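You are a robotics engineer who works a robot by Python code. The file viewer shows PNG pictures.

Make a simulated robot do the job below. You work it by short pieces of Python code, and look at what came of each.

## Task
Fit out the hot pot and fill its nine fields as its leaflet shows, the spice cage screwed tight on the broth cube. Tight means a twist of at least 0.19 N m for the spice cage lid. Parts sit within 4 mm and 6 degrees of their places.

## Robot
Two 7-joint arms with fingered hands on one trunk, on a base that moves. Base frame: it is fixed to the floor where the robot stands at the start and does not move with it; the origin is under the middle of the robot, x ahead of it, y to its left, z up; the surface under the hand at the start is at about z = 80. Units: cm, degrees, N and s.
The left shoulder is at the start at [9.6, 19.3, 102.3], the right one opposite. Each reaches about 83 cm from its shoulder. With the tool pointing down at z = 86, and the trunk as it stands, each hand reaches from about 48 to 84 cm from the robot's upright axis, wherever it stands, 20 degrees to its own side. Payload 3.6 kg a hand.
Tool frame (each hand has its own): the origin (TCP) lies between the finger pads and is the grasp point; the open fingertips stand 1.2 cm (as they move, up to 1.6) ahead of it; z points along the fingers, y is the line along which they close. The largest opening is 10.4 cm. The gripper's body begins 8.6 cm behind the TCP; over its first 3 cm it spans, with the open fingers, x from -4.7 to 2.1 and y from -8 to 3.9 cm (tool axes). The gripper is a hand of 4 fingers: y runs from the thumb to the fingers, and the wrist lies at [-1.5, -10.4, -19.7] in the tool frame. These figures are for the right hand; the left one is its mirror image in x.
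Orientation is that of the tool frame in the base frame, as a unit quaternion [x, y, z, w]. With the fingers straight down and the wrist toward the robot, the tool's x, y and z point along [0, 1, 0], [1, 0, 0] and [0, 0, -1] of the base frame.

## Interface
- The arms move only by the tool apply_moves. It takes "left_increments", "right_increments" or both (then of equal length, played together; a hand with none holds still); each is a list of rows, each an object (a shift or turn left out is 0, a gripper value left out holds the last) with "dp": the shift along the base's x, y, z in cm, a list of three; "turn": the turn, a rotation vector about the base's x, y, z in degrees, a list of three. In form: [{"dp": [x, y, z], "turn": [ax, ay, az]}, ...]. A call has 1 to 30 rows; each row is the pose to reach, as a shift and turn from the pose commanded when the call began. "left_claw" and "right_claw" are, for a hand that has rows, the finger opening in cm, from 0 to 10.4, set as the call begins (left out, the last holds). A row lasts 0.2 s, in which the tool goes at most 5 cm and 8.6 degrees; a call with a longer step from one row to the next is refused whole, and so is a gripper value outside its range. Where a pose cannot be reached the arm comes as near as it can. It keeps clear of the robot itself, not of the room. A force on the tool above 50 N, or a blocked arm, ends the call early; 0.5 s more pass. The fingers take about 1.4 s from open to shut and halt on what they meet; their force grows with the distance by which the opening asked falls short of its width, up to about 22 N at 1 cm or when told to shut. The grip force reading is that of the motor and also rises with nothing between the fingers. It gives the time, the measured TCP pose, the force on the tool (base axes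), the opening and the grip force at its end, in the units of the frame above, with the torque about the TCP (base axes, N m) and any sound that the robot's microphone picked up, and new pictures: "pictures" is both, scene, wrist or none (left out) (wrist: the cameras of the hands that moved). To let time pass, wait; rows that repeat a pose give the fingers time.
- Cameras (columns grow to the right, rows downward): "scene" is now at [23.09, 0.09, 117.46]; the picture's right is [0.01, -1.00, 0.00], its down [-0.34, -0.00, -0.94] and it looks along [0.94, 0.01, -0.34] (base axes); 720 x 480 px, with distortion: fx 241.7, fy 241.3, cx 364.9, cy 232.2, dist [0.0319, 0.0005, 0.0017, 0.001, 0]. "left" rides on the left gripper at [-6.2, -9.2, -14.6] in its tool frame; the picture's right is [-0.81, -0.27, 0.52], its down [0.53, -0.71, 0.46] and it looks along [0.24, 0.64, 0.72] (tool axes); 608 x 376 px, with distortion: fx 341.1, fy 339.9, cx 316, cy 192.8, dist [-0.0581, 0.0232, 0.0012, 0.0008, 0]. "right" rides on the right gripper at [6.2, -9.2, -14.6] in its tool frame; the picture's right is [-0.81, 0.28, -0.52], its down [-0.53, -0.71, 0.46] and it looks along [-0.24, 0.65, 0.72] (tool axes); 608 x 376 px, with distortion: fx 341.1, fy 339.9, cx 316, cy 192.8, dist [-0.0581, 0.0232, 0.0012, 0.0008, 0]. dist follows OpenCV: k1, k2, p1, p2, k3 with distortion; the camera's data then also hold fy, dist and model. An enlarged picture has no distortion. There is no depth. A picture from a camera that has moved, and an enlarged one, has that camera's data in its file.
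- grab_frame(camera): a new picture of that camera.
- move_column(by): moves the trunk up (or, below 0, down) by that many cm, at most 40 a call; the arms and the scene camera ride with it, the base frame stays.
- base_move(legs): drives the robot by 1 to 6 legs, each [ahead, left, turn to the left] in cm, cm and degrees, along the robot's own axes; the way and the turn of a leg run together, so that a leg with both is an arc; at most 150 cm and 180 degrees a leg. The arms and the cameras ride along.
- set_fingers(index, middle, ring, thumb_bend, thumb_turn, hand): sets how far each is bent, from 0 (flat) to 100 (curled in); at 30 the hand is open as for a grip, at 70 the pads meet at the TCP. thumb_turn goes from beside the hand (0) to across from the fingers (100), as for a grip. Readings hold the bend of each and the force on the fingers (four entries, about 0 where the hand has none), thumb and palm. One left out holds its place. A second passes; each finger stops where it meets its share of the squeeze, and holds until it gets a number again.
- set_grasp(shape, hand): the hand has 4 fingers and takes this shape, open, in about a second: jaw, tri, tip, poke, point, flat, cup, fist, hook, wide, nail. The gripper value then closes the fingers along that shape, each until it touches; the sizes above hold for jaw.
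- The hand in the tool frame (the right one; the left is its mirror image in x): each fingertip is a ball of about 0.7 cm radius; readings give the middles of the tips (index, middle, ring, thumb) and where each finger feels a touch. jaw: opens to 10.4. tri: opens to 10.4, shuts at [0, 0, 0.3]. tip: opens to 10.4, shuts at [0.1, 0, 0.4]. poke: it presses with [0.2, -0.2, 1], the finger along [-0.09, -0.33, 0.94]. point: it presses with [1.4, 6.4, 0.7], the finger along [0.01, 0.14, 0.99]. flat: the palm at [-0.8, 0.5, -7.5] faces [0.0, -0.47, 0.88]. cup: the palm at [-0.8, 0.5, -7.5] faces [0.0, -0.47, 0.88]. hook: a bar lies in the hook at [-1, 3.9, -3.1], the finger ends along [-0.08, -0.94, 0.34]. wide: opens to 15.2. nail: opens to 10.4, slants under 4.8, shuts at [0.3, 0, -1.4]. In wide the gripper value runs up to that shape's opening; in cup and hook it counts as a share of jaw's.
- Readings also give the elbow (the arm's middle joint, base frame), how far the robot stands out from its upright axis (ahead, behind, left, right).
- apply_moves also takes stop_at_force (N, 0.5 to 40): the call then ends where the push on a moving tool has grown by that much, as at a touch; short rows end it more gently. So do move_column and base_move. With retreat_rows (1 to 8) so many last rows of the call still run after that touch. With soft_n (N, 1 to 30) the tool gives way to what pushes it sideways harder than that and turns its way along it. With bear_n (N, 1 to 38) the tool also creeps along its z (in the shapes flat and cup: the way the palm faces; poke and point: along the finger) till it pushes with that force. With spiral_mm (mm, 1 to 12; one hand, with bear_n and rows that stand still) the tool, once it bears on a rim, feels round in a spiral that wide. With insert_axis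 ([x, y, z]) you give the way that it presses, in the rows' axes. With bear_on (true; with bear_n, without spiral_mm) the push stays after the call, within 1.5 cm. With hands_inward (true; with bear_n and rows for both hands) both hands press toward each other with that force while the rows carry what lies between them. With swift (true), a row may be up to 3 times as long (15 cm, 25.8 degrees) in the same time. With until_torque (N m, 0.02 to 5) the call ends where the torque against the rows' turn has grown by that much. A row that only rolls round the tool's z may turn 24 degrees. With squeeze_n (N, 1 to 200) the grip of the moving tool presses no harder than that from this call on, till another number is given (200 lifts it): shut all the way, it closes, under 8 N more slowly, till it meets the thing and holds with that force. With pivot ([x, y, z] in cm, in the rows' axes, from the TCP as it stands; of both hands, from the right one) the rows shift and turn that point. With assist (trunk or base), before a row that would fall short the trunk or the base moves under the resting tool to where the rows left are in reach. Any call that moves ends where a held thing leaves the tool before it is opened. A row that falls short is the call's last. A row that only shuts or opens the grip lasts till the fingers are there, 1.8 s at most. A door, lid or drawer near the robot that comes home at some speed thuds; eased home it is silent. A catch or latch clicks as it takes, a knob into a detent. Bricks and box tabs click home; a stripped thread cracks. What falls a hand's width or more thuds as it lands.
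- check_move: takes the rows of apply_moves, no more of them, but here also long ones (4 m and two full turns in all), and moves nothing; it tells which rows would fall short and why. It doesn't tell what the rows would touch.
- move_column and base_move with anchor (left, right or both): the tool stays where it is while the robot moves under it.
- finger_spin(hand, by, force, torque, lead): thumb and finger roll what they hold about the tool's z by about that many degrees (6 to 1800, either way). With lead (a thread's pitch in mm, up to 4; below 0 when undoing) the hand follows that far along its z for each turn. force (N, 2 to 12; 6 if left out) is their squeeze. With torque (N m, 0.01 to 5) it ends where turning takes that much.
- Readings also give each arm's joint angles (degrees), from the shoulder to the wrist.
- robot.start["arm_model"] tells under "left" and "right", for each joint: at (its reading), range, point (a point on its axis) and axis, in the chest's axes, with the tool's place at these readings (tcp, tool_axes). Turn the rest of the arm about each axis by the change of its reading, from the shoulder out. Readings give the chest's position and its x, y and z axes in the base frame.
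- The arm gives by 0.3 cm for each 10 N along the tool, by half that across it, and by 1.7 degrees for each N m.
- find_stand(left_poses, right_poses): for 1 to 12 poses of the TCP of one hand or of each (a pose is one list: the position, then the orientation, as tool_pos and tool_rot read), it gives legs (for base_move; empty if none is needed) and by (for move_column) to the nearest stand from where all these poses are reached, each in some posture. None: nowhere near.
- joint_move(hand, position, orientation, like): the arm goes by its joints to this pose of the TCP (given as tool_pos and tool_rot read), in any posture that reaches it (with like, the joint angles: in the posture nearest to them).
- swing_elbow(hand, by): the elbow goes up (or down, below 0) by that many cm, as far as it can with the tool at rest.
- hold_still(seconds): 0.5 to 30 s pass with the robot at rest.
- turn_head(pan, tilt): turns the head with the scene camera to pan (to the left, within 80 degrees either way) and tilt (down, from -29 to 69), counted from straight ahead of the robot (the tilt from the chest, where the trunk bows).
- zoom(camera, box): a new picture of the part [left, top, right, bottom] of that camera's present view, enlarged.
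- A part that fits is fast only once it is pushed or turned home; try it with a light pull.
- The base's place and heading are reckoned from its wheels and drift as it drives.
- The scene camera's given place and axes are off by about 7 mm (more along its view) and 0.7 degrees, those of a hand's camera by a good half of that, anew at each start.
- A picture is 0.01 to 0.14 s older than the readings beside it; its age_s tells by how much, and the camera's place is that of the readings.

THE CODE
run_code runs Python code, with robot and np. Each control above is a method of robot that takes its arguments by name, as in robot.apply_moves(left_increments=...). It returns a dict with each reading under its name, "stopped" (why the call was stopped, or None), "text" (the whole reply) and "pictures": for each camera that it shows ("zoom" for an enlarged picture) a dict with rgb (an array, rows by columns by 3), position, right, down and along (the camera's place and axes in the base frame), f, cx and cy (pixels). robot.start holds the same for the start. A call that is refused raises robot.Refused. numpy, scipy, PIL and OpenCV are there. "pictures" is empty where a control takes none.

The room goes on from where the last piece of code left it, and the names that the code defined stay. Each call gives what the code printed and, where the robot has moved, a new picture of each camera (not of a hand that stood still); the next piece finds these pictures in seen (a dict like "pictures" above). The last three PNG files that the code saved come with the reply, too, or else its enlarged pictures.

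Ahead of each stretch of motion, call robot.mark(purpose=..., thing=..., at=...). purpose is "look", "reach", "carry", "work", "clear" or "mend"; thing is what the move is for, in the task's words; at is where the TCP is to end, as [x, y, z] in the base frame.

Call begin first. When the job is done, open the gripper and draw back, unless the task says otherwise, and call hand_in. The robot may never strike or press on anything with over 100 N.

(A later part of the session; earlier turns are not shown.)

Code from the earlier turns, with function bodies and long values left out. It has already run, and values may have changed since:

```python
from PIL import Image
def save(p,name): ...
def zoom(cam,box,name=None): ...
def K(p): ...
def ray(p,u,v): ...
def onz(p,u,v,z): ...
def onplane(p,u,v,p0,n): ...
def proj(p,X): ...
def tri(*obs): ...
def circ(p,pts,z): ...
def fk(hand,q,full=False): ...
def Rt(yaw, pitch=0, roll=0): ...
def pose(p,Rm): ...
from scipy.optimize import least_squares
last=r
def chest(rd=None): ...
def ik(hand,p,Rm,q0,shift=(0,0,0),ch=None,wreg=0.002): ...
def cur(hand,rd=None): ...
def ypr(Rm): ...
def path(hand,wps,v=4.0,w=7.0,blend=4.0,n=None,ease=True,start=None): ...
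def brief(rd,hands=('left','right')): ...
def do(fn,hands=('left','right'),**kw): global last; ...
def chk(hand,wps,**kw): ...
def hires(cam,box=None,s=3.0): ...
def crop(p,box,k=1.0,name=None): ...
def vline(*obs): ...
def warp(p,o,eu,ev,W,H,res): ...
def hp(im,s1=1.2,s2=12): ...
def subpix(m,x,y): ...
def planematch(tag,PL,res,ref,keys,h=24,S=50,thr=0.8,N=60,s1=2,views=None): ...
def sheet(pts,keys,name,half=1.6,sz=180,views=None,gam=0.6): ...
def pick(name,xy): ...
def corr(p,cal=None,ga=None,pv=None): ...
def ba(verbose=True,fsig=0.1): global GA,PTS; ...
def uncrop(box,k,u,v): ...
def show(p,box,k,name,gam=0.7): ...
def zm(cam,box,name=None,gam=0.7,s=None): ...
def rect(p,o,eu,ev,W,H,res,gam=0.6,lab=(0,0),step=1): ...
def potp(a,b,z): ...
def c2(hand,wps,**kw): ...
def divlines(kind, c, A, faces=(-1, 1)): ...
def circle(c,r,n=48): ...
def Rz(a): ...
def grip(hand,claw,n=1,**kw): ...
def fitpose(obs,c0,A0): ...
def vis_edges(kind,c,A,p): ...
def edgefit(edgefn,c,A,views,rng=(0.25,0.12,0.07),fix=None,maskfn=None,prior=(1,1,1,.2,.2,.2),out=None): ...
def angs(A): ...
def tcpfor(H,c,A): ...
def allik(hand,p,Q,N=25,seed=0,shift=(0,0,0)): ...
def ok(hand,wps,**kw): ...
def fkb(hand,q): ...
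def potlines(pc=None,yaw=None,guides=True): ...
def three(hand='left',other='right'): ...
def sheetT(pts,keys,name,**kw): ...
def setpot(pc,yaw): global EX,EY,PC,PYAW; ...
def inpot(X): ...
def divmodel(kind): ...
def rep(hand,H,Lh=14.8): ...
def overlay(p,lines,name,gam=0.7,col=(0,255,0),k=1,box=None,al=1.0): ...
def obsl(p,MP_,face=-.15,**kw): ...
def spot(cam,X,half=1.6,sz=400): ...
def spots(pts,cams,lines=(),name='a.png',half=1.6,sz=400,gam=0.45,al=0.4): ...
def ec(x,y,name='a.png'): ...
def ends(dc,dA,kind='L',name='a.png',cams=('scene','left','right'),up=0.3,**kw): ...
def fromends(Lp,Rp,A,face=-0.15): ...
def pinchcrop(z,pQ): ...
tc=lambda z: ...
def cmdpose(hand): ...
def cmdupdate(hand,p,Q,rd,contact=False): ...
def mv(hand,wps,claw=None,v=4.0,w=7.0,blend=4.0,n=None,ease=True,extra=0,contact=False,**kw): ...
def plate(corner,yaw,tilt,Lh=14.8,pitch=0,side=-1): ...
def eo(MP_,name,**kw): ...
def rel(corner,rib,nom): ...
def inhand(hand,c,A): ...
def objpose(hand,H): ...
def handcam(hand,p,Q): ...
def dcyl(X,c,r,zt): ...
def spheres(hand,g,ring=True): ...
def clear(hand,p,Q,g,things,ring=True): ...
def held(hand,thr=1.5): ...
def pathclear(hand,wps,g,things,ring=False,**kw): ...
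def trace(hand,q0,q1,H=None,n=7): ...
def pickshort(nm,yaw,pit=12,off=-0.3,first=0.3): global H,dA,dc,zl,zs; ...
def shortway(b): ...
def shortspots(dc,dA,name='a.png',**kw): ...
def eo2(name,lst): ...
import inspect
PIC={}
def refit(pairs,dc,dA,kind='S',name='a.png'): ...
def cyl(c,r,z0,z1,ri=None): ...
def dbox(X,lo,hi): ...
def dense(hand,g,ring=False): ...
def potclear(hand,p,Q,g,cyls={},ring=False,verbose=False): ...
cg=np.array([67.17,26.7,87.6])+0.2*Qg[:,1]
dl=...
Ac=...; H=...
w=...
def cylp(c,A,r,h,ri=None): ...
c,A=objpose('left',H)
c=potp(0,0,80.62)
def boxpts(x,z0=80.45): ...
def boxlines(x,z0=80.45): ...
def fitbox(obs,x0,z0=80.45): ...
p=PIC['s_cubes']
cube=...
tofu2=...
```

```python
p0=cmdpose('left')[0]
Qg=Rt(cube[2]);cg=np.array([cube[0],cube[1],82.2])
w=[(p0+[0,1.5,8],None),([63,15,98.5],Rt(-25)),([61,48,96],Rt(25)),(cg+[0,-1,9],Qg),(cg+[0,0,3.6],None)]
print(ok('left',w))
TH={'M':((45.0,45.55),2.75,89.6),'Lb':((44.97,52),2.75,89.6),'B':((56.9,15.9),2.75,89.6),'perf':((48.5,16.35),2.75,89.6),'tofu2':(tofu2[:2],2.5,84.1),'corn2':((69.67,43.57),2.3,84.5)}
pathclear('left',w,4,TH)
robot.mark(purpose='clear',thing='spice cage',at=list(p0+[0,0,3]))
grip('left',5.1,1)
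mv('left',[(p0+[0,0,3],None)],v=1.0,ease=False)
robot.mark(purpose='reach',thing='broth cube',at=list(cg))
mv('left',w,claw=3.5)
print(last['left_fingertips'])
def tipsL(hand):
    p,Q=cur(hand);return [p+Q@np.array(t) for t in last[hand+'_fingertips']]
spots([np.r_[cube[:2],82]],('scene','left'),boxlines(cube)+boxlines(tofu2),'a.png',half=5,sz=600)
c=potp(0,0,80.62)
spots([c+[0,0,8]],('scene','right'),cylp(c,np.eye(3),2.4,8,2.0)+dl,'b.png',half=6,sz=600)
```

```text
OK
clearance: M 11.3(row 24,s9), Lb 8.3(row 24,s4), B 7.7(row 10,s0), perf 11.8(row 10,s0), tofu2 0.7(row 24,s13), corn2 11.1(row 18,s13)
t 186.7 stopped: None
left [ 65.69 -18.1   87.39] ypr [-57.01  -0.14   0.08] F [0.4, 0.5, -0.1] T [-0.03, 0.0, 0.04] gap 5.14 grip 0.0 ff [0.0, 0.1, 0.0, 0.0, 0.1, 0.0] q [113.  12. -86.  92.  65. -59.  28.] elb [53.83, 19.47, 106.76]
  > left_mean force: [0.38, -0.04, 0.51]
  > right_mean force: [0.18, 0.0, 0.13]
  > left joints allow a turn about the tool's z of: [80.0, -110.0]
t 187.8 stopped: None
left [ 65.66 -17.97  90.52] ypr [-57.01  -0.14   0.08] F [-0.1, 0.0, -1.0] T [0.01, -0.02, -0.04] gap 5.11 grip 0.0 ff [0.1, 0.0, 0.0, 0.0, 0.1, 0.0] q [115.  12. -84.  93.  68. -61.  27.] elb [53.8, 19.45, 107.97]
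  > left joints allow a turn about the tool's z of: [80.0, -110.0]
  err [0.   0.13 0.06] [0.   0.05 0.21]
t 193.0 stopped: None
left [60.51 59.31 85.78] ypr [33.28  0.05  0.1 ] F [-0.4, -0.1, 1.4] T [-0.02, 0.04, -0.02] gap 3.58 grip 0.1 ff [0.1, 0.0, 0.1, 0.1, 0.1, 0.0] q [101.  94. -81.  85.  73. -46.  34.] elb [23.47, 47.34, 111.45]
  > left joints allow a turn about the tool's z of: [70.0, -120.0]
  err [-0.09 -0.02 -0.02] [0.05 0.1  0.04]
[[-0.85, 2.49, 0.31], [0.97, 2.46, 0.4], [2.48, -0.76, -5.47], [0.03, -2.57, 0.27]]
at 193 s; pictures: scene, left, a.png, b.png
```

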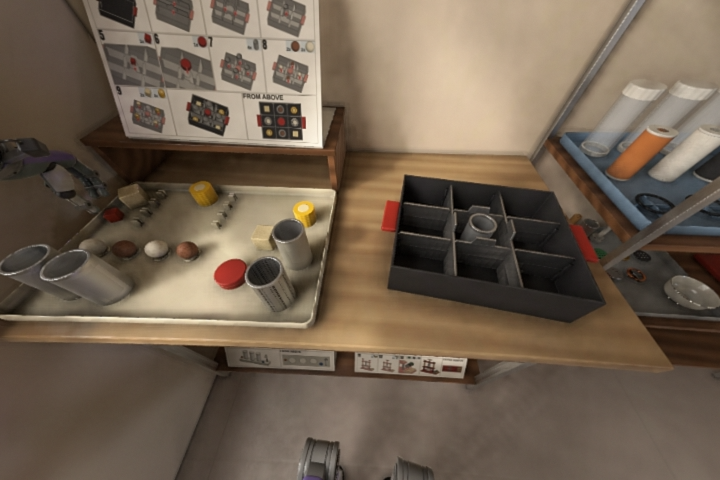

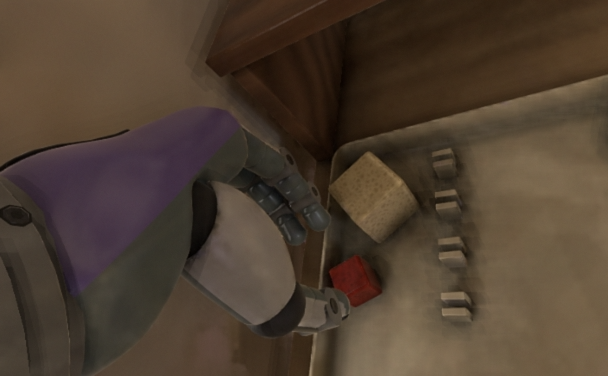

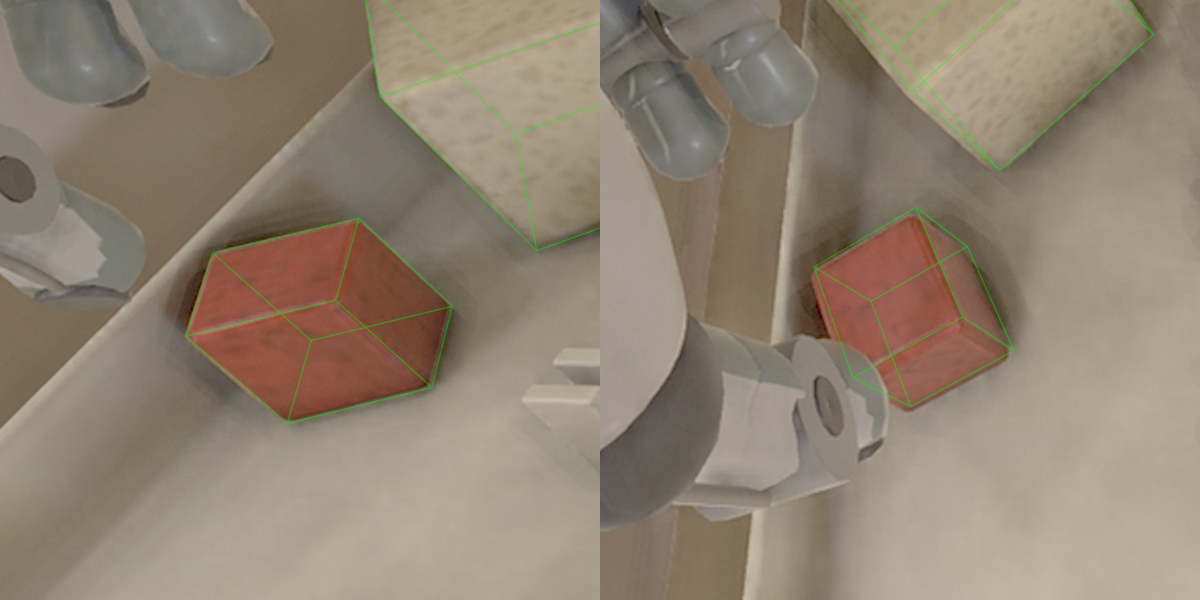

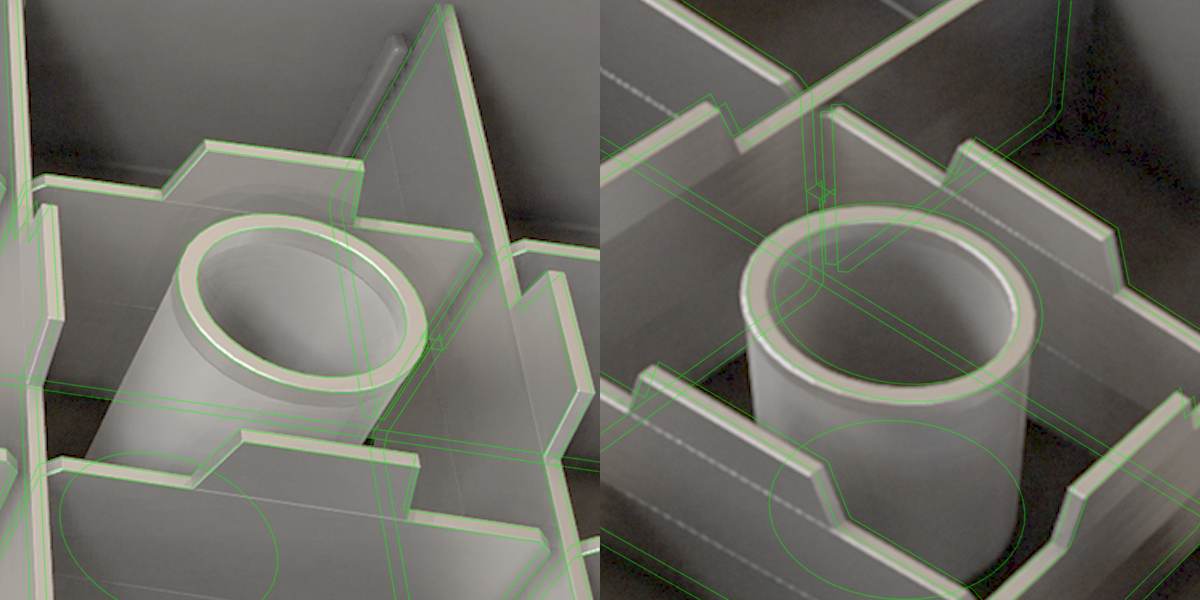

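```python
for z in(81.3,81.6,81.9,82.2,82.5):
    a=[onz(*ec(u,v),z)[:2] for u,v in((0,428),(180,250),(368,66))]
    b=[onz(*ec(u,v),z)[:2] for u,v in((744,595),(773,320),(803,50))]
    fa=np.polyfit(*np.array(a).T,1);fb=np.polyfit(*np.array(b).T,1)
    print(z,np.round([np.polyval(fa,62),np.polyval(fb,62),fa[0],fb[0]],2))
zl=zm('left',[270,120,480,376],'a.png',gam=0.45,s=4)
PIC['l_cube']=zl
```

```text
81.3 [63.4  62.41  0.12  0.12]
81.6 [62.94 62.22  0.12  0.12]
81.9 [62.48 62.03  0.12  0.12]
82.2 [62.03 61.83  0.12  0.12]
82.5 [61.57 61.64  0.12  0.12]
at 193 s; pictures: a.png
```

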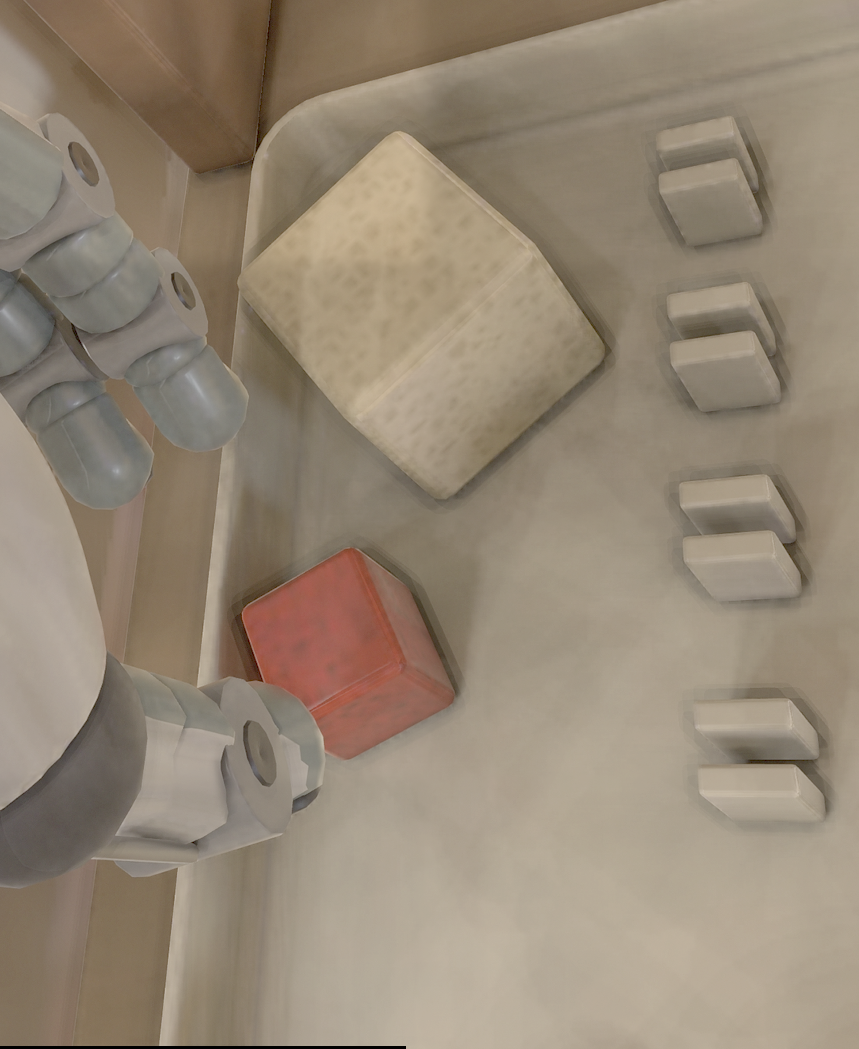

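```python
do(robot.set_grasp,('left',),shape='tip',hand='left');print(last['left_fingertips'])
Qg=Rt(29,6);cg=np.array([cube[0],cube[1],82.25])-0.2*Qg[:,0]
mv('left',[(cg+[0,0,2.6],Qg)],claw=3.0,v=0.3,w=1.5,extra=1)
print(last['left_fingertips'])
tl=[circle(t,0.7) for t in tipsL('left')]
spots([np.r_[cube[:2],82.5]],('scene','left'),boxlines(cube)+boxlines(tofu2)+tl,'a.png',half=5,sz=600)
```

```text
t 193.9 stopped: None
left [60.51 59.27 85.8 ] ypr [33.28  0.05  0.1 ] F [0.4, -0.5, 1.0] T [-0.02, -0.01, 0.02] gap 9.84 grip 0.0 ff [0.0, 0.0, 0.0, 0.0, 0.1, 0.0] q [101.  94. -81.  85.  73. -46.  34.] elb [23.16, 47.33, 111.13]
[[-0.17, 5.49, 0.39], [0.93, -0.38, -4.46], [2.48, -0.76, -5.47], [0.04, -5.75, 0.24]]
t 195.7 stopped: None
left [60.83 59.23 84.76] ypr [29.01 -5.8   0.09] F [-0.2, 0.6, 0.4] T [0.02, 0.01, -0.02] gap 2.84 grip 0.1 ff [0.1, 0.0, 0.0, 0.0, 0.0, 0.0] q [ 99.  97. -84.  88.  69. -34.  36.] elb [22.28, 47.36, 111.52]
  > left joints allow a turn about the tool's z of: [0.0, -130.0]
  err [ 0.14  0.08 -0.09] [-0.02  0.22  0.02]
[[-0.12, 2.22, 0.38], [0.98, -0.44, -4.75], [2.52, -0.62, -5.65], [-0.04, -2.29, 0.34]]
at 196 s; pictures: scene, left, a.png
```

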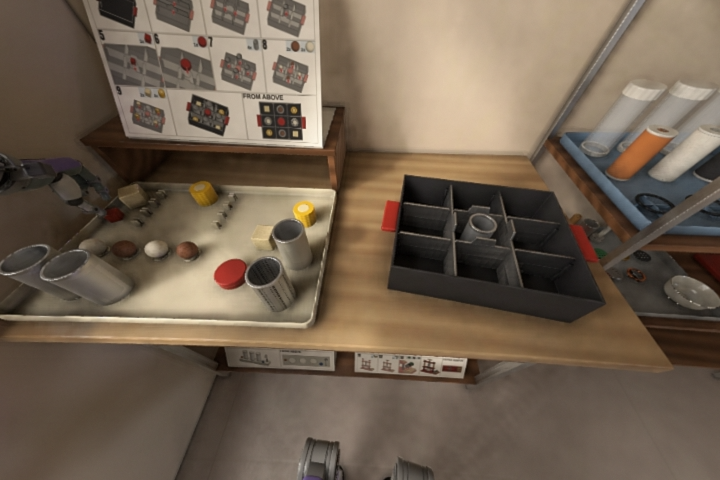

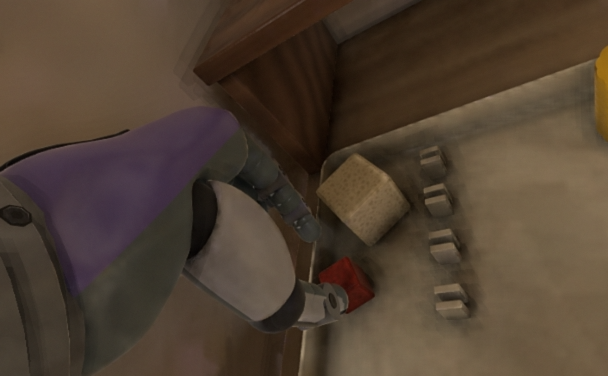

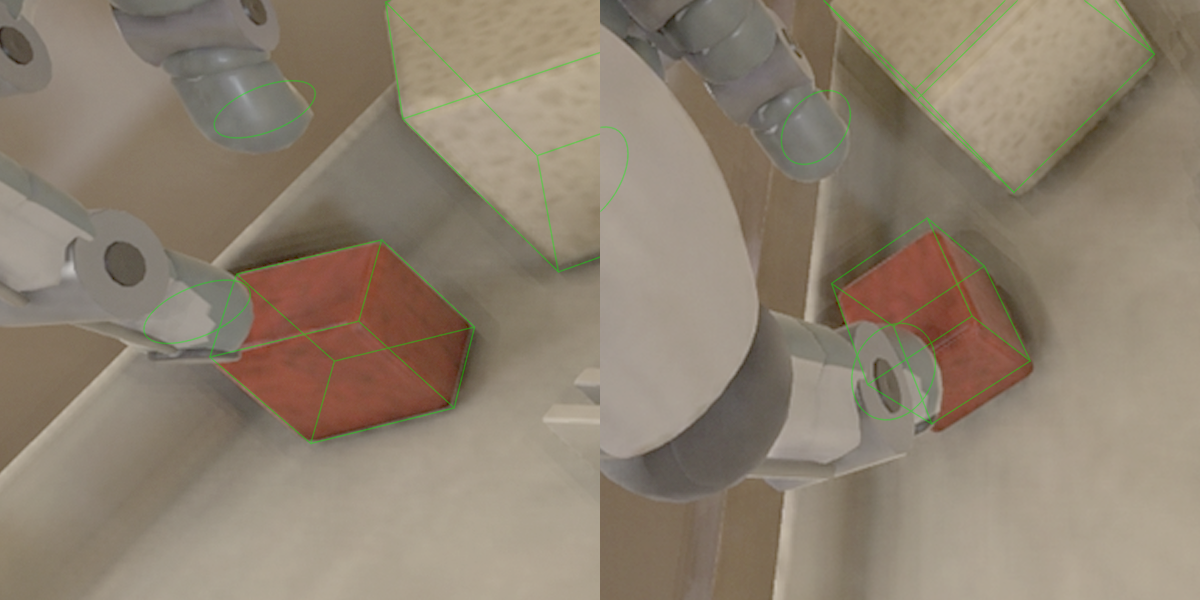

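```python
cg=np.array([cube[0],cube[1],82.2])-0.1*Qg[:,0]-0.2*Rz(29)[:,0]
mv('left',[(cg,None)],v=0.6,stop_at_force=3)
if not last['stopped'] or cur('left')[0][2]<82.45:
    grip('left',0,2,squeeze_n=8);print(last['left_fingertips'])
    if held('left'):
        robot.mark(purpose='carry',thing='broth cube',at=list(potp(0,0,89.8)))
        H=inhand('left',np.array([cube[0],cube[1],80.45]),Rz(cube[2]))
        Ac=Rz(-45)
        w=[(cg+[0,-0.2,5],None),(cg+[0,-8,14],Rt(22,4)),([63,15,98],Rt(-25,2)),tcpfor(H,potp(0,3,94),Ac),tcpfor(H,potp(0,0,92),Ac),tcpfor(H,potp(0,0,89.3),Ac)]
        print(ok('left',w))
        mv('left',w[:1],v=1.2,ease=False)
        if held('left'):
            mv('left',w[1:],extra=1)
            c,A=objpose('left',H);print(inpot(c),angs(A),last['left_fingertips'])
            spots([c+[0,0,0]],('scene','right','left'),cylp(potp(0,0,80.62),np.eye(3),2.4,8,2.0)+boxlines([c[0],c[1],angs(A)[0],2.1,2.1],c[2]),'a.png',half=4,sz=520)
```

```text
t 197.3 stopped: None
left [60.45 59.23 82.06] ypr [29.02 -5.86 -0.01] F [-0.8, 0.2, -0.7] T [-0.01, -0.04, -0.01] gap 2.78 grip 0.0 ff [0.1, 0.0, 0.0, 0.1, 0.0, 0.1] q [ 96.  96. -86.  87.  66. -30.  39.] elb [22.95, 47.53, 111.01]
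  > left joints allow a turn about the tool's z of: [0.0, -130.0]
  err [-0.02  0.09 -0.14] [-0.07  0.08  0.01]
t 198.8 stopped: None
left [60.45 59.18 82.12] ypr [29.02 -5.86 -0.01] F [-0.9, -0.1, 0.5] T [-0.01, 0.01, 0.03] gap 1.54 grip 8.2 ff [7.6, 0.1, 0.0, 0.0, 7.9, 0.1] q [ 96.  96. -86.  87.  66. -30.  39.] elb [22.95, 47.53, 111.01]
  > left_mean force: [-0.18, -0.13, 0.22]
  > left_touch: [[-0.09, 0.96, 0.42], -, -, [-0.03, -1.17, 0.38]]
  > right_mean force: [-0.08, -0.22, -0.05]
  > left joints allow a turn about the tool's z of: [0.0, -130.0]
[[-0.08, 1.46, 0.4], [0.86, -0.38, -5.47], [2.48, -0.67, -6.25], [0.05, -1.7, 0.3]]
OK
t 200.2 stopped: None
left [60.58 59.03 87.17] ypr [29.01 -5.8   0.09] F [0.2, -0.4, 0.1] T [-0.04, -0.04, -0.02] gap 1.53 grip 8.1 ff [7.9, 0.0, 0.0, 0.0, 8.0, 0.0] q [ 99.  98. -80.  90.  70. -38.  34.] elb [21.33, 47.32, 112.16]
  > left_touch: [[-0.01, 1.02, 0.43], -, -, [-0.04, -1.17, 0.41]]
  > left joints allow a turn about the tool's z of: [10.0, -140.0]
  err [ 0.11  0.09 -0.03] [-0.    0.16  0.01]
t 205.5 stopped: None
left [ 65.31 -17.89  91.02] ypr [-49.45  -6.27  -0.24] F [0.1, -0.2, -0.1] T [0.01, 0.0, 0.0] gap 1.53 grip 7.9 ff [7.8, 0.1, 0.0, 0.0, 7.9, 0.1] q [110.  14. -79. 101.  54. -65.  40.] elb [53.42, 20.61, 105.1]
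  > left_touch: [[-0.12, 1.15, 0.44], -, -, [-0.06, -1.14, 0.28]]
  > left joints allow a turn about the tool's z of: [110.0, -120.0]
  err [-0.07 -0.1  -0.  ] [-0.41 -0.02 -0.24]
[-0.01 -0.02 89.3 ] [-45.05  -0.06  -0.05] [[-0.1, 1.46, 0.45], [0.73, -0.26, -5.91], [2.52, -0.45, -6.61], [-0.07, -1.67, 0.26]]
at 206 s; pictures: scene, left, a.png
```

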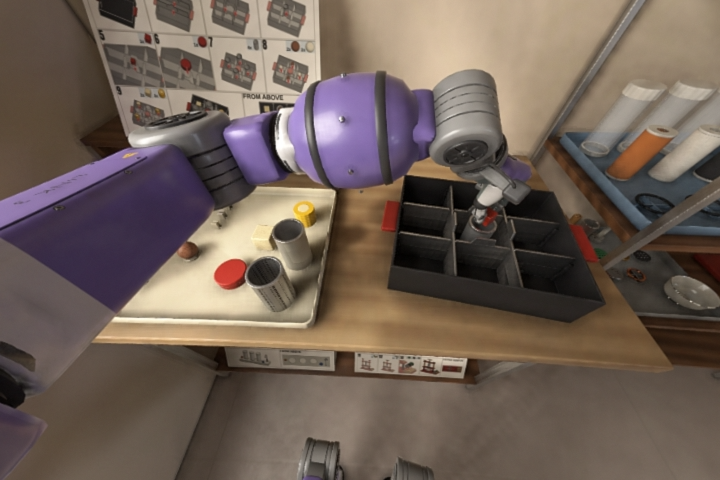

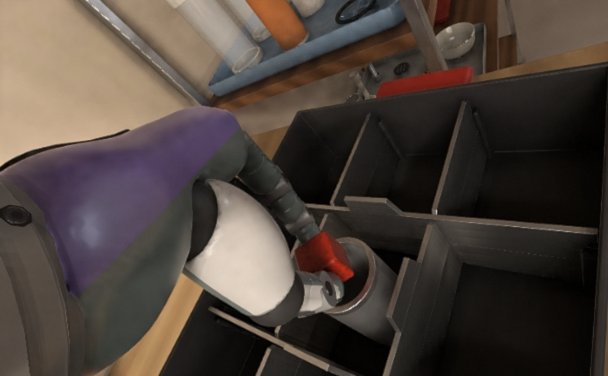

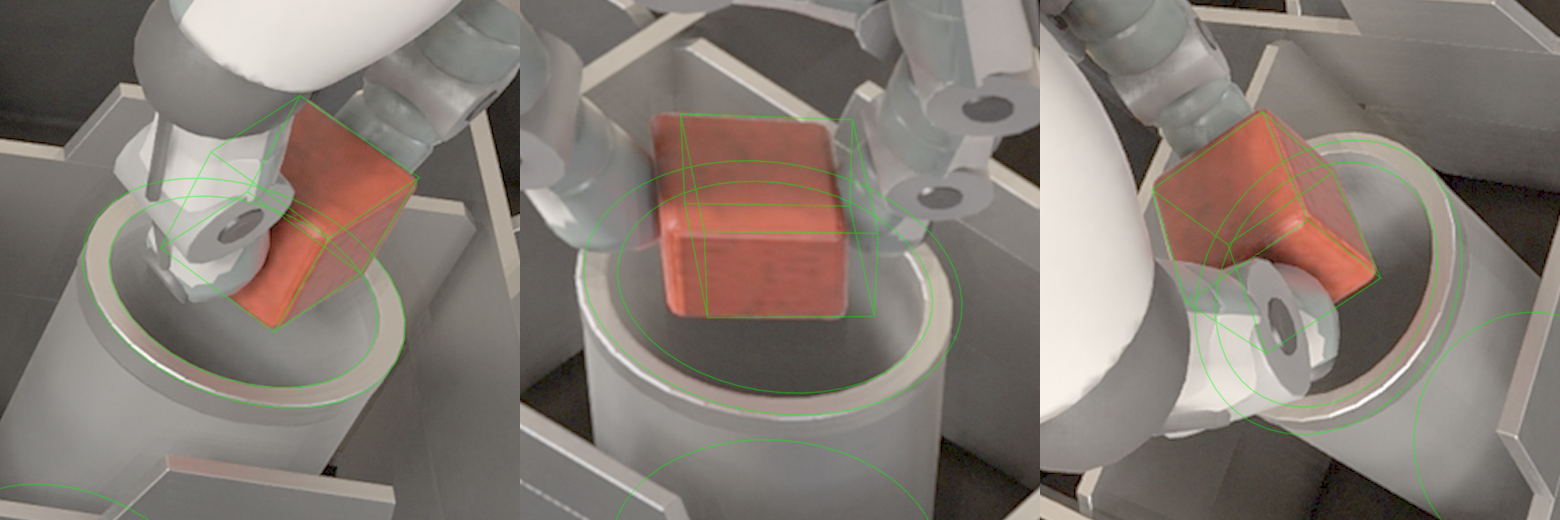

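```python
p0,Q0=cmdpose('left')
t=p0+0.22*Rz(-49)[:,0];t[2]=90.0
mv('left',[(t+[0,0,0.6],None),(t,None)],v=0.35,blend=0.1,stop_at_force=2.5)
grip('left',2.8,1)
print(last['text'][-300:])
# lid place and size from the stored picture
p=PIC['s_tray2']
Image.fromarray((255*(crop(p,[930,400,1200,640],4)['rgb']/255.)**0.7).astype(np.uint8)).save('b.png')
PL=crop(p,[930,400,1200,640],4)
spots([potp(0,0,88)],('scene','right','left'),[],'a.png',half=4,sz=520,gam=0.4)
```

```text
t 207.0 stopped: None
left [ 65.45 -18.06  90.17] ypr [-49.45  -6.27  -0.24] F [0.2, 0.6, 0.3] T [-0.04, -0.02, 0.0] gap 1.54 grip 7.4 ff [7.8, 0.0, 0.1, 0.0, 7.8, 0.0] q [109.  14. -79. 101.  52. -64.  39.] elb [52.99, 20.72, 104.55]
  > left_touch: [[-0.01, 1.07, 0.36], -, -, [-0.13, -1.08, 0.23]]
  > left joints allow a turn about the tool's z of: [110.0, -120.0]
  err [-0.06 -0.08  0.17] [-0.33 -0.02 -0.19]
t 208.5 stopped: None
left [ 65.44 -18.06  90.17] ypr [-49.45  -6.27  -0.24] F [0.2, 0.3, -0.3] T [0.0, 0.0, -0.02] gap 2.65 grip 0.1 ff [0.1, 0.0, 0.0, 0.0, 0.0, 0.0] q [109.  14. -79. 101.  52. -64.  39.] elb [52.99, 20.72, 104.55]
  > left_mean force: [0.03, 0.08, 0.18]
  > right_mean force: [-0.16, 0.09, 0.31]
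  > left joints allow a turn about the tool's z of: [110.0, -120.0]
 z of: [110.0, -120.0]
trunk travel left (down, up): [-34.2, 19.4]
robot x, y, heading: [14.9, -3.27, -0.3]
stands out: [55.8, 27.5, 29.5, 57.0]
chest position: [21.25, -3.16, 112.03]
chest axes: [[0.8475, -0.0023, -0.5308], [0.0027, 1.0, 0.0], [0.5308, -0.0014, 0.8475]]
head pan, tilt: [10.0, 50.1]
at 209 s; pictures: scene, left, b.png, a.png
```

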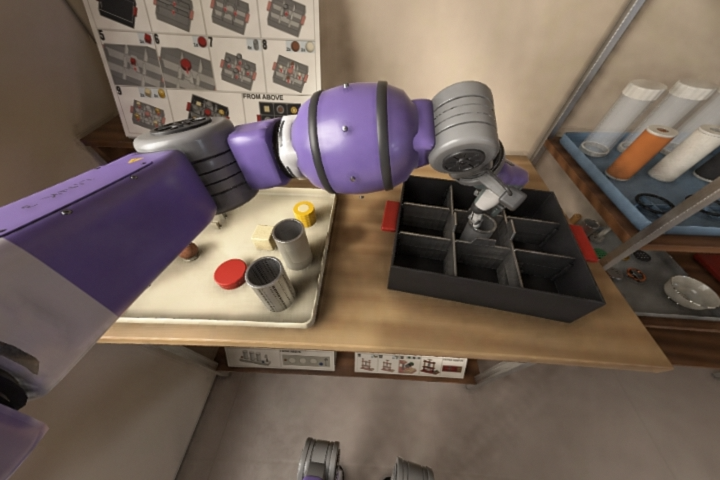

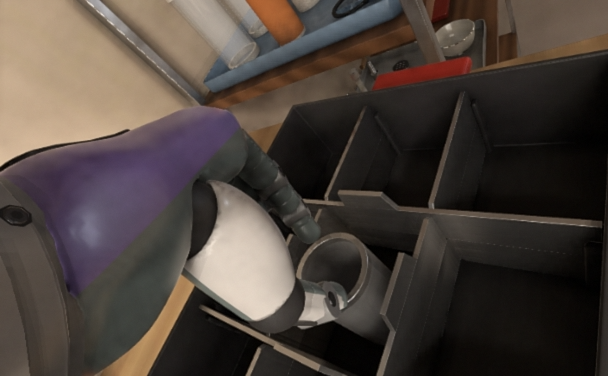

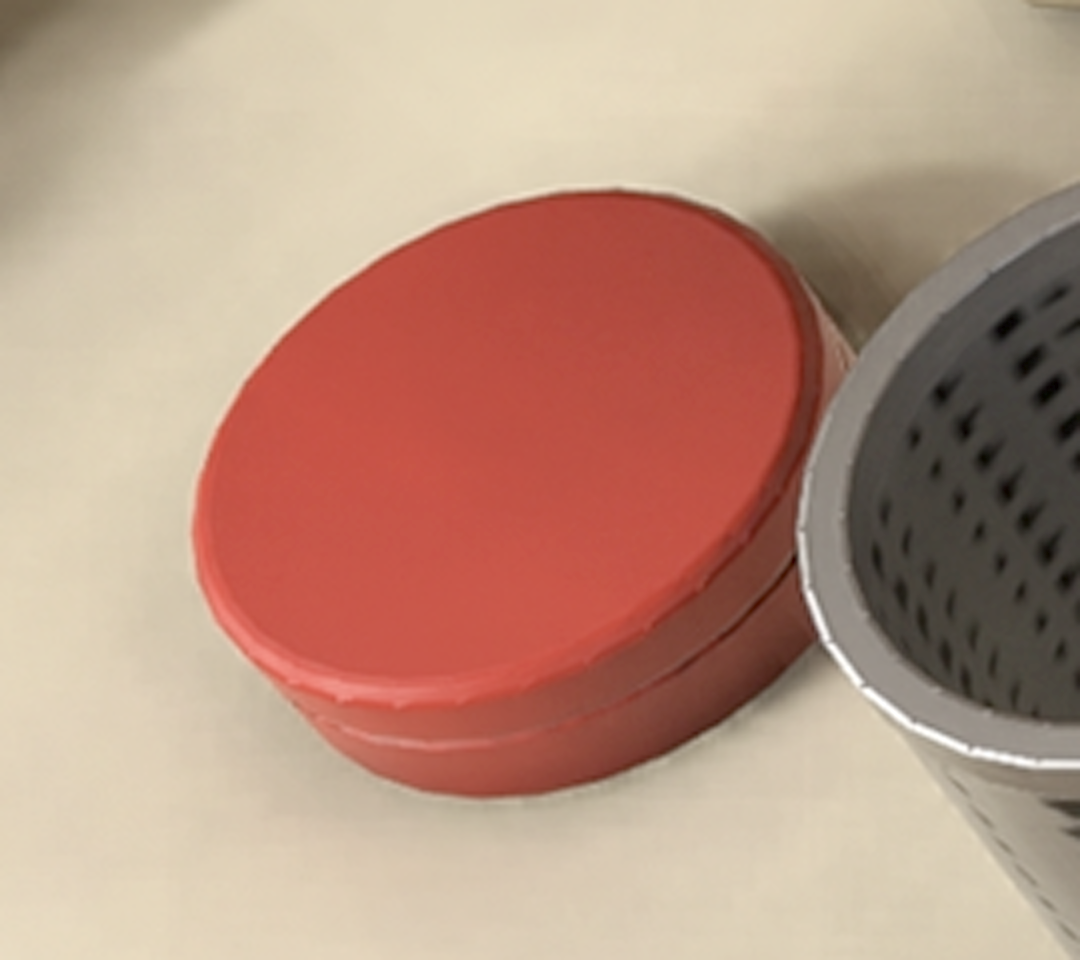

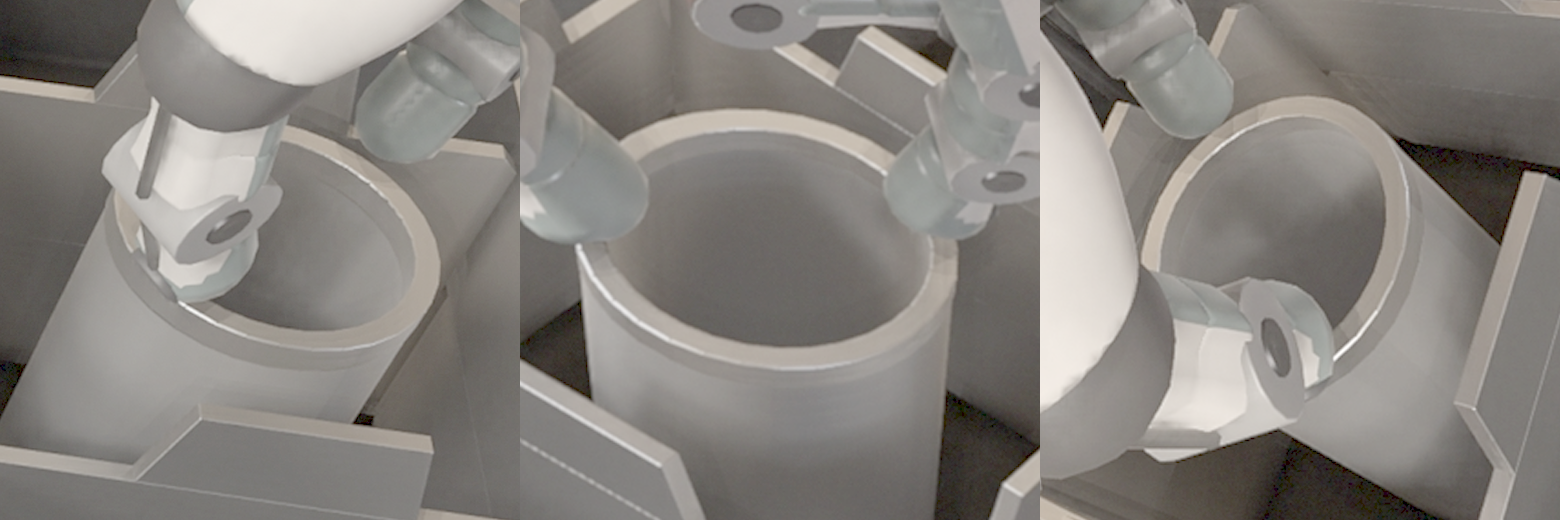

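```python
top=[(194,530),(215,435),(300,325),(400,243),(500,202),(610,188),(720,208),(800,280),(822,380),(790,490),(700,590),(560,672),(430,703),(330,696),(240,640)]
bot=[(380,775),(490,797),(600,778),(700,733),(810,637)]
mid=[(340,733),(440,750),(560,728),(680,672),(790,570)]
def fitrings(p,rings,x0,z0):
    def f(x):
        out=[]
        for i,pts in enumerate(rings):
            z=z0 if i==0 else x[2+i]
            out+=[np.linalg.norm(onz(p,u,v,z)[:2]-x[:2])-x[2] for u,v in pts]
        return out
    s=least_squares(f,x0);print(np.round(s.x,2),np.round(np.abs(s.fun).max(),2));return s.x
lid=fitrings(PL,[bot,mid,top],[51,26.7,2.7,81.4,82.3],80.45)
p0=cmdpose('left')[0]
for yaw in(-45,-30,-15,0,15):
    Qg=Rt(yaw);cg=np.array([lid[0],lid[1],82.2])
    w=[(p0+[0,0,3],None),(p0+[-1,5,7],None),([57,18,98.5],Rt((yaw-35)/2)),(cg+[0.5,-0.5,13],Qg),(cg+[0,0,3],None),(cg,None)]
    print(yaw,ok('left',w),clear('left',cg,Qg,7.2,{**TH,'tofu1':((59.5,24),2.5,84.2),'ballA':(np.array([54.2,37.4,82.15]),1.65)},ring=False))
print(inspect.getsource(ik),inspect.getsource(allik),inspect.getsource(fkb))
```

```text
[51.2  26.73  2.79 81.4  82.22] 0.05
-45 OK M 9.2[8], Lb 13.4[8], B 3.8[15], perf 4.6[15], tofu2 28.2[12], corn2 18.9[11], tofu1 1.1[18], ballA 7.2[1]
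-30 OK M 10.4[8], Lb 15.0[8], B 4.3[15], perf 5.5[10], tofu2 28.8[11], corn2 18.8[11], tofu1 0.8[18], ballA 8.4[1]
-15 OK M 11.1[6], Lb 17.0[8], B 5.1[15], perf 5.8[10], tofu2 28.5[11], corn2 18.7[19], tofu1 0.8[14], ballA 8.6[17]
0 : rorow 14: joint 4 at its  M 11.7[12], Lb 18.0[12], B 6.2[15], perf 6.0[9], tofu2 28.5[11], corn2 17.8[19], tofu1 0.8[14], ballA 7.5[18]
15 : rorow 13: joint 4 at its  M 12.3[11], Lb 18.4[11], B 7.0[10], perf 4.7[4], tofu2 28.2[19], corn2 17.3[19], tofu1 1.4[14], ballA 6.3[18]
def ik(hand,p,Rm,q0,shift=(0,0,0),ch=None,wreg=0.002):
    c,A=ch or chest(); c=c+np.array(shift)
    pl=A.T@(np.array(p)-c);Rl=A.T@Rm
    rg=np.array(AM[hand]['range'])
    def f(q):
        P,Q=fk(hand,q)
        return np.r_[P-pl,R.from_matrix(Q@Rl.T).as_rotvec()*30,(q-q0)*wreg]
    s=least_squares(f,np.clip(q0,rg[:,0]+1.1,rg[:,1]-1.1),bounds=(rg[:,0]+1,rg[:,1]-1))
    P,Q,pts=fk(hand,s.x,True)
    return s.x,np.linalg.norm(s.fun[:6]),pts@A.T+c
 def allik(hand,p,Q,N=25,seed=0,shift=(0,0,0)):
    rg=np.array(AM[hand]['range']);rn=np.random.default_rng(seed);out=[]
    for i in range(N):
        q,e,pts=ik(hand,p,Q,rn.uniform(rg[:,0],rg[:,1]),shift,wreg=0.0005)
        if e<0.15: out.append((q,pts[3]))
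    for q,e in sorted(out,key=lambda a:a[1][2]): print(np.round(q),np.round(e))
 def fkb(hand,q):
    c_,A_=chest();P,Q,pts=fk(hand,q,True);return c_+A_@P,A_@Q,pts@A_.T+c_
at 209 s; pictures: scene
```

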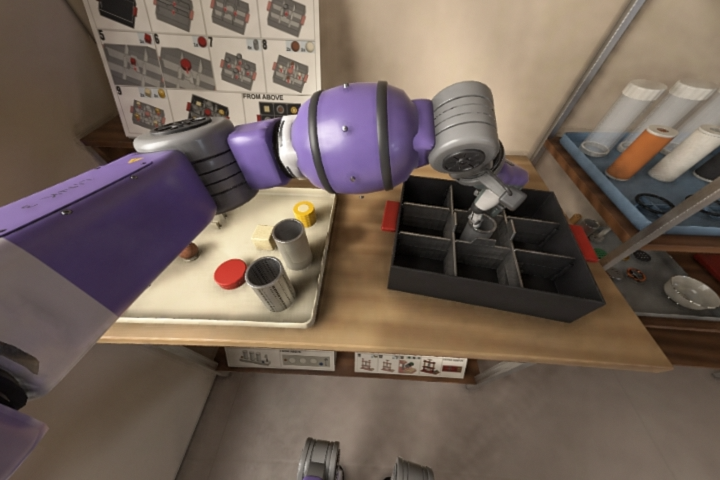

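```python
Qg=Rt(-50);cg=np.array([lid[0],lid[1],82.15])+0.2*Qg[:,1]
TH['tofu1']=((59.5,24),2.6,84.2)
w=[(p0+[0,0,3.5],None),(p0+[-2,8,6],Qg),([56,20,96.5],None),(cg+[0.3,-0.3,10],None),(cg+[0,0,4.2],None)]
print(ok('left',w));pathclear('left',w,3,TH)
print(clear('left',cg+[0,0,4.2],Qg,10.4,TH,ring=False))
robot.mark(purpose='reach',thing='spice cage lid',at=list(cg))
mv('left',w,claw=5)
do(robot.set_grasp,('left',),shape='tri',hand='left');print(last['left_fingertips'])
spots([[lid[0],lid[1],82]],('scene','left'),cyl(lid,2.79,80.45,82.3)+cyl(lid,2.79,80.45,81.4),'a.png',half=5,sz=600)
PIC['l_lid']=zm('left',[250,0,608,376],'b.png',s=3)
```

```text
OK
clearance: M 11.5(row 16,s4), Lb 16.2(row 16,s8), B 4.4(row 12,s13), perf 4.5(row 16,s15), tofu2 29.5(row 16,s12), corn2 19.7(row 16,s21), tofu1 3.3(row 16,s17)
M 10.7[4], Lb 16.2[8], B 2.6[13], perf 4.1[15], tofu2 29.5[12], corn2 20.8[11], tofu1 1.5[17]
t 212.3 stopped: None
left [51.48 26.86 86.19] ypr [-50.01   0.     0.  ] F [0.1, -0.5, -0.4] T [0.0, -0.01, -0.01] gap 4.69 grip 0.1 ff [0.1, 0.1, 0.0, 0.1, 0.0, 0.1] q [ 94. 101. -76. 130. 103. -42. -29.] elb [20.55, 47.38, 113.12]
  > left joints allow a turn about the tool's z of: [180.0, -30.0]
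  err [ 0.15  0.29 -0.16] [ 0.    0.   -0.01]
t 213.2 stopped: None
left [51.47 26.84 86.24] ypr [-50.01   0.11   0.04] F [-0.1, -0.9, -0.8] T [-0.02, 0.01, 0.01] gap 9.53 grip 0.1 ff [0.1, 0.1, 0.0, 0.0, 0.1, 0.0] q [ 94. 101. -76. 130. 103. -42. -29.] elb [20.55, 47.38, 113.12]
[[-0.83, 5.41, 0.41], [0.87, 5.07, 0.48], [2.52, -0.66, -5.48], [0.03, -5.96, 0.19]]
at 218 s; pictures: scene, left, a.png, b.png
```

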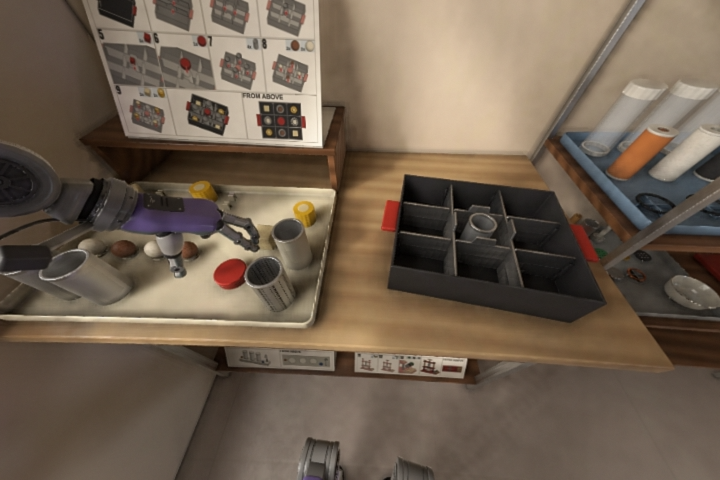

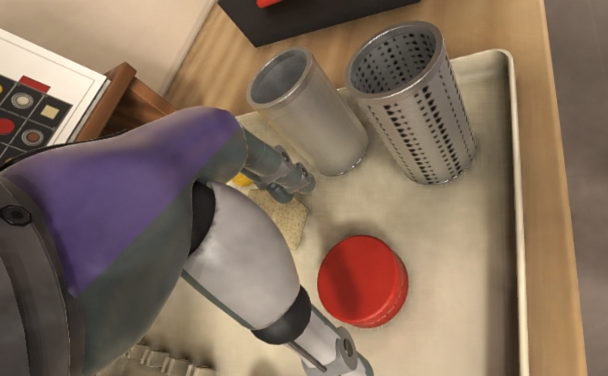

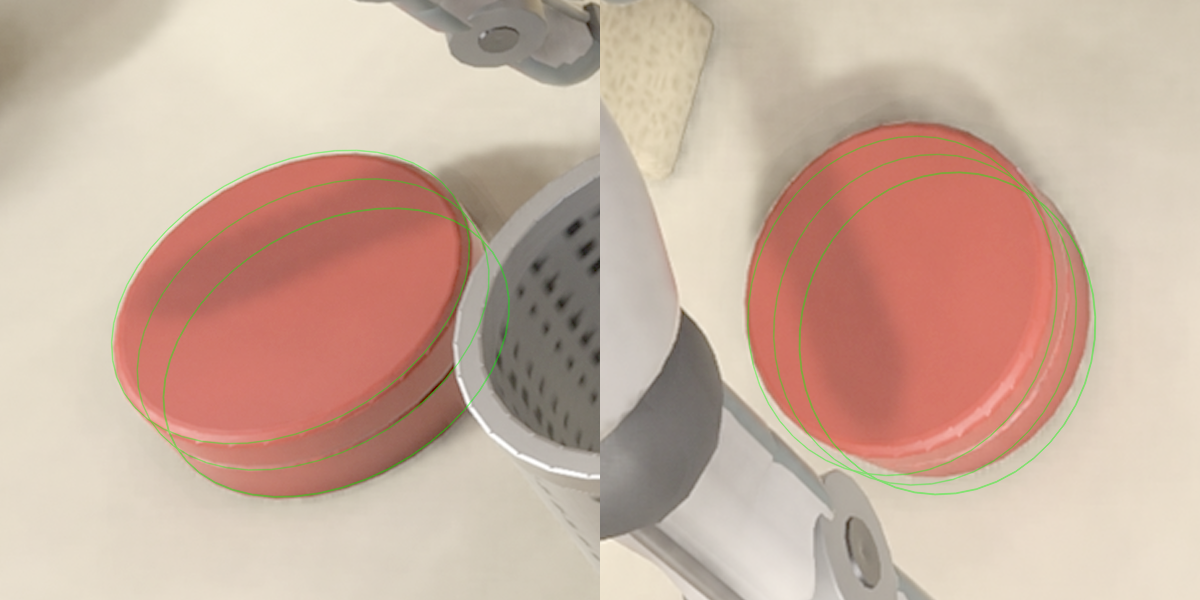

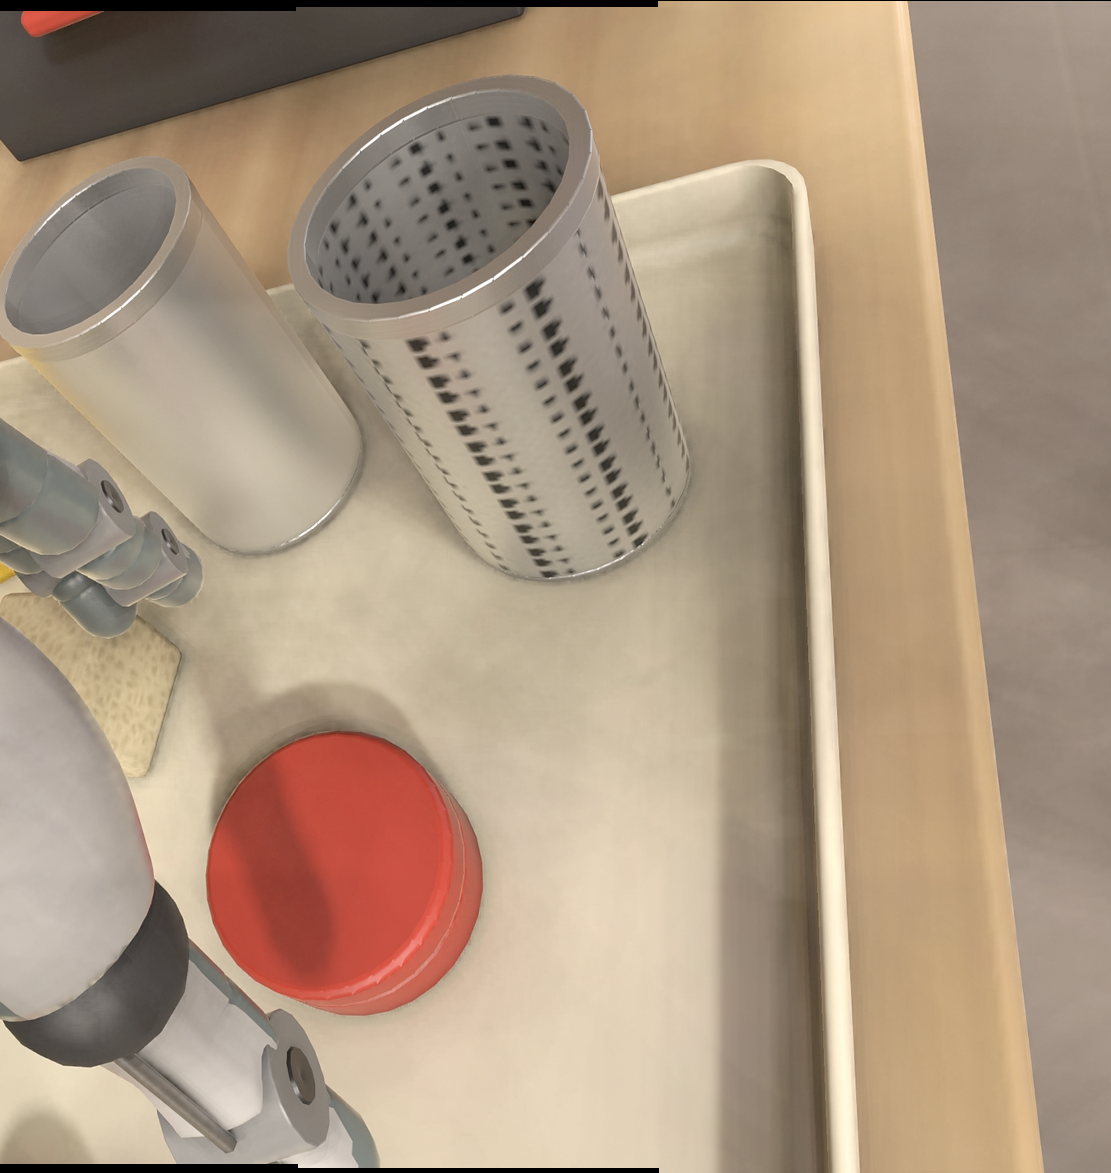

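```python
o=onz(*ec(900-3,295-14),82.3)-onz(*ec(900,295),82.3);print(o)
cg=np.array([lid[0],lid[1],82.25])+0.15*Qg[:,1]+o
off=cur('left')[0]-cmdpose('left')[0];print(off)
mv('left',[(cg+[0,0,1.8],None),(cg,None)],claw=7.0,v=0.7,blend=0.5,stop_at_force=4)
if not last['stopped']:
    grip('left',0,2,squeeze_n=12);print(last['left_fingertips'])
    if held('left'):
        robot.mark(purpose='carry',thing='spice cage lid',at=list(potp(0,0,89.5)))
        lc=np.array([lid[0],lid[1],80.45])+o
        H=inhand('left',lc,np.eye(3));print(H[0])
        Ac=Rz(-2)
        w=[(cg+[0,0,2],None),(cg+[0.5,-0.5,10],None),([56.5,19,96.5],None),tcpfor(H,potp(-1,5,94),Ac),tcpfor(H,potp(0,0,92),Ac),tcpfor(H,potp(0,0,89.2),Ac)]
        print(ok('left',w))
        mv('left',w[:1],v=0.8,ease=False)
        if held('left'):
            mv('left',w[1:],extra=1)
            c,A=objpose('left',H);print(inpot(c),angs(A),last['left_fingertips'])
            spots([c+[0,0,0.3]],('scene','right','left'),cylp(potp(0,0,80.62),np.eye(3),2.38,8)+cylp(c,A,2.79,1.8),'a.png',half=4.5,sz=600)
```

```text
[ 0.12 -0.21  0.  ]
[ 0.11  0.21 -0.08]
t 221.8 stopped: None
left [51.32 26.48 82.34] ypr [-50.01   0.15  -0.07] F [-0.3, 0.0, -0.6] T [-0.02, -0.01, 0.04] gap 7.06 grip 0.0 ff [0.0, 0.0, 0.1, 0.0, 0.1, 0.0] q [ 90.  99. -80. 129.  98. -36. -29.] elb [21.85, 47.6, 112.28]
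  > left joints allow a turn about the tool's z of: [190.0, -10.0]
  err [-0.1   0.08  0.09] [ 0.07  0.15 -0.01]
t 223.7 stopped: None
left [51.47 26.31 82.29] ypr [-50.01   0.11   0.04] F [0.1, 0.7, 0.0] T [0.01, 0.03, -0.02] gap 4.77 grip 12.0 ff [6.2, 5.6, 0.0, 0.0, 11.5, 0.0] q [ 90.  99. -80. 129.  98. -36. -29.] elb [21.8, 47.52, 112.2]
  > left_mean force: [0.01, -0.02, -0.01]
  > left_touch: [[-0.82, 2.69, 0.3], [0.75, 2.46, 0.32], -, [-0.11, -2.8, 0.34]]
  > right_mean force: [-0.06, -0.03, -0.03]
  > left joints allow a turn about the tool's z of: [190.0, -10.0]
[[-0.92, 3.03, 0.43], [0.87, 3.01, 0.46], [2.55, -0.74, -6.09], [0.04, -3.27, 0.32]]
[ 0.01 -0.12  1.82]
OK
t 224.7 stopped: None
left [51.41 26.31 84.33] ypr [-50.01   0.     0.  ] F [-1.1, -0.3, 0.2] T [-0.01, 0.02, -0.01] gap 4.77 grip 11.9 ff [6.2, 5.7, 0.0, 0.0, 11.6, 0.0] q [ 91. 100. -78. 130. 100. -39. -28.] elb [21.0, 47.2, 112.97]
  > left_touch: [[-0.79, 2.61, 0.33], [0.82, 2.54, 0.42], -, [-0.1, -2.75, 0.28]]
  > left joints allow a turn about the tool's z of: [190.0, -30.0]
  err [-0.01 -0.09  0.08] [-0.01 -0.03 -0.01]
t 228.5 stopped: None
left [ 65.62 -17.87  91.23] ypr [-51.93  -0.11  -0.04] F [0.5, -1.3, -1.1] T [0.01, 0.04, 0.0] gap 4.8 grip 11.8 ff [6.4, 5.6, 0.0, 0.0, 11.7, 0.0] q [112.  11. -79.  95.  62. -68.  33.] elb [53.61, 19.13, 106.28]
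  > left_touch: [[-0.79, 2.73, 0.41], [0.84, 2.54, 0.38], -, [-0.12, -2.82, 0.25]]
  > left joints allow a turn about the tool's z of: [90.0, -110.0]
  err [-0.02  0.12  0.21] [-0.12 -0.07  0.07]
[-0.    0.02 89.24] [-1.99 -0.01 -0.02] [[-0.92, 3.03, 0.43], [0.87, 3.01, 0.46], [2.48, -0.38, -6.58], [-0.07, -3.29, 0.34]]
at 229 s; pictures: scene, left, a.png
```

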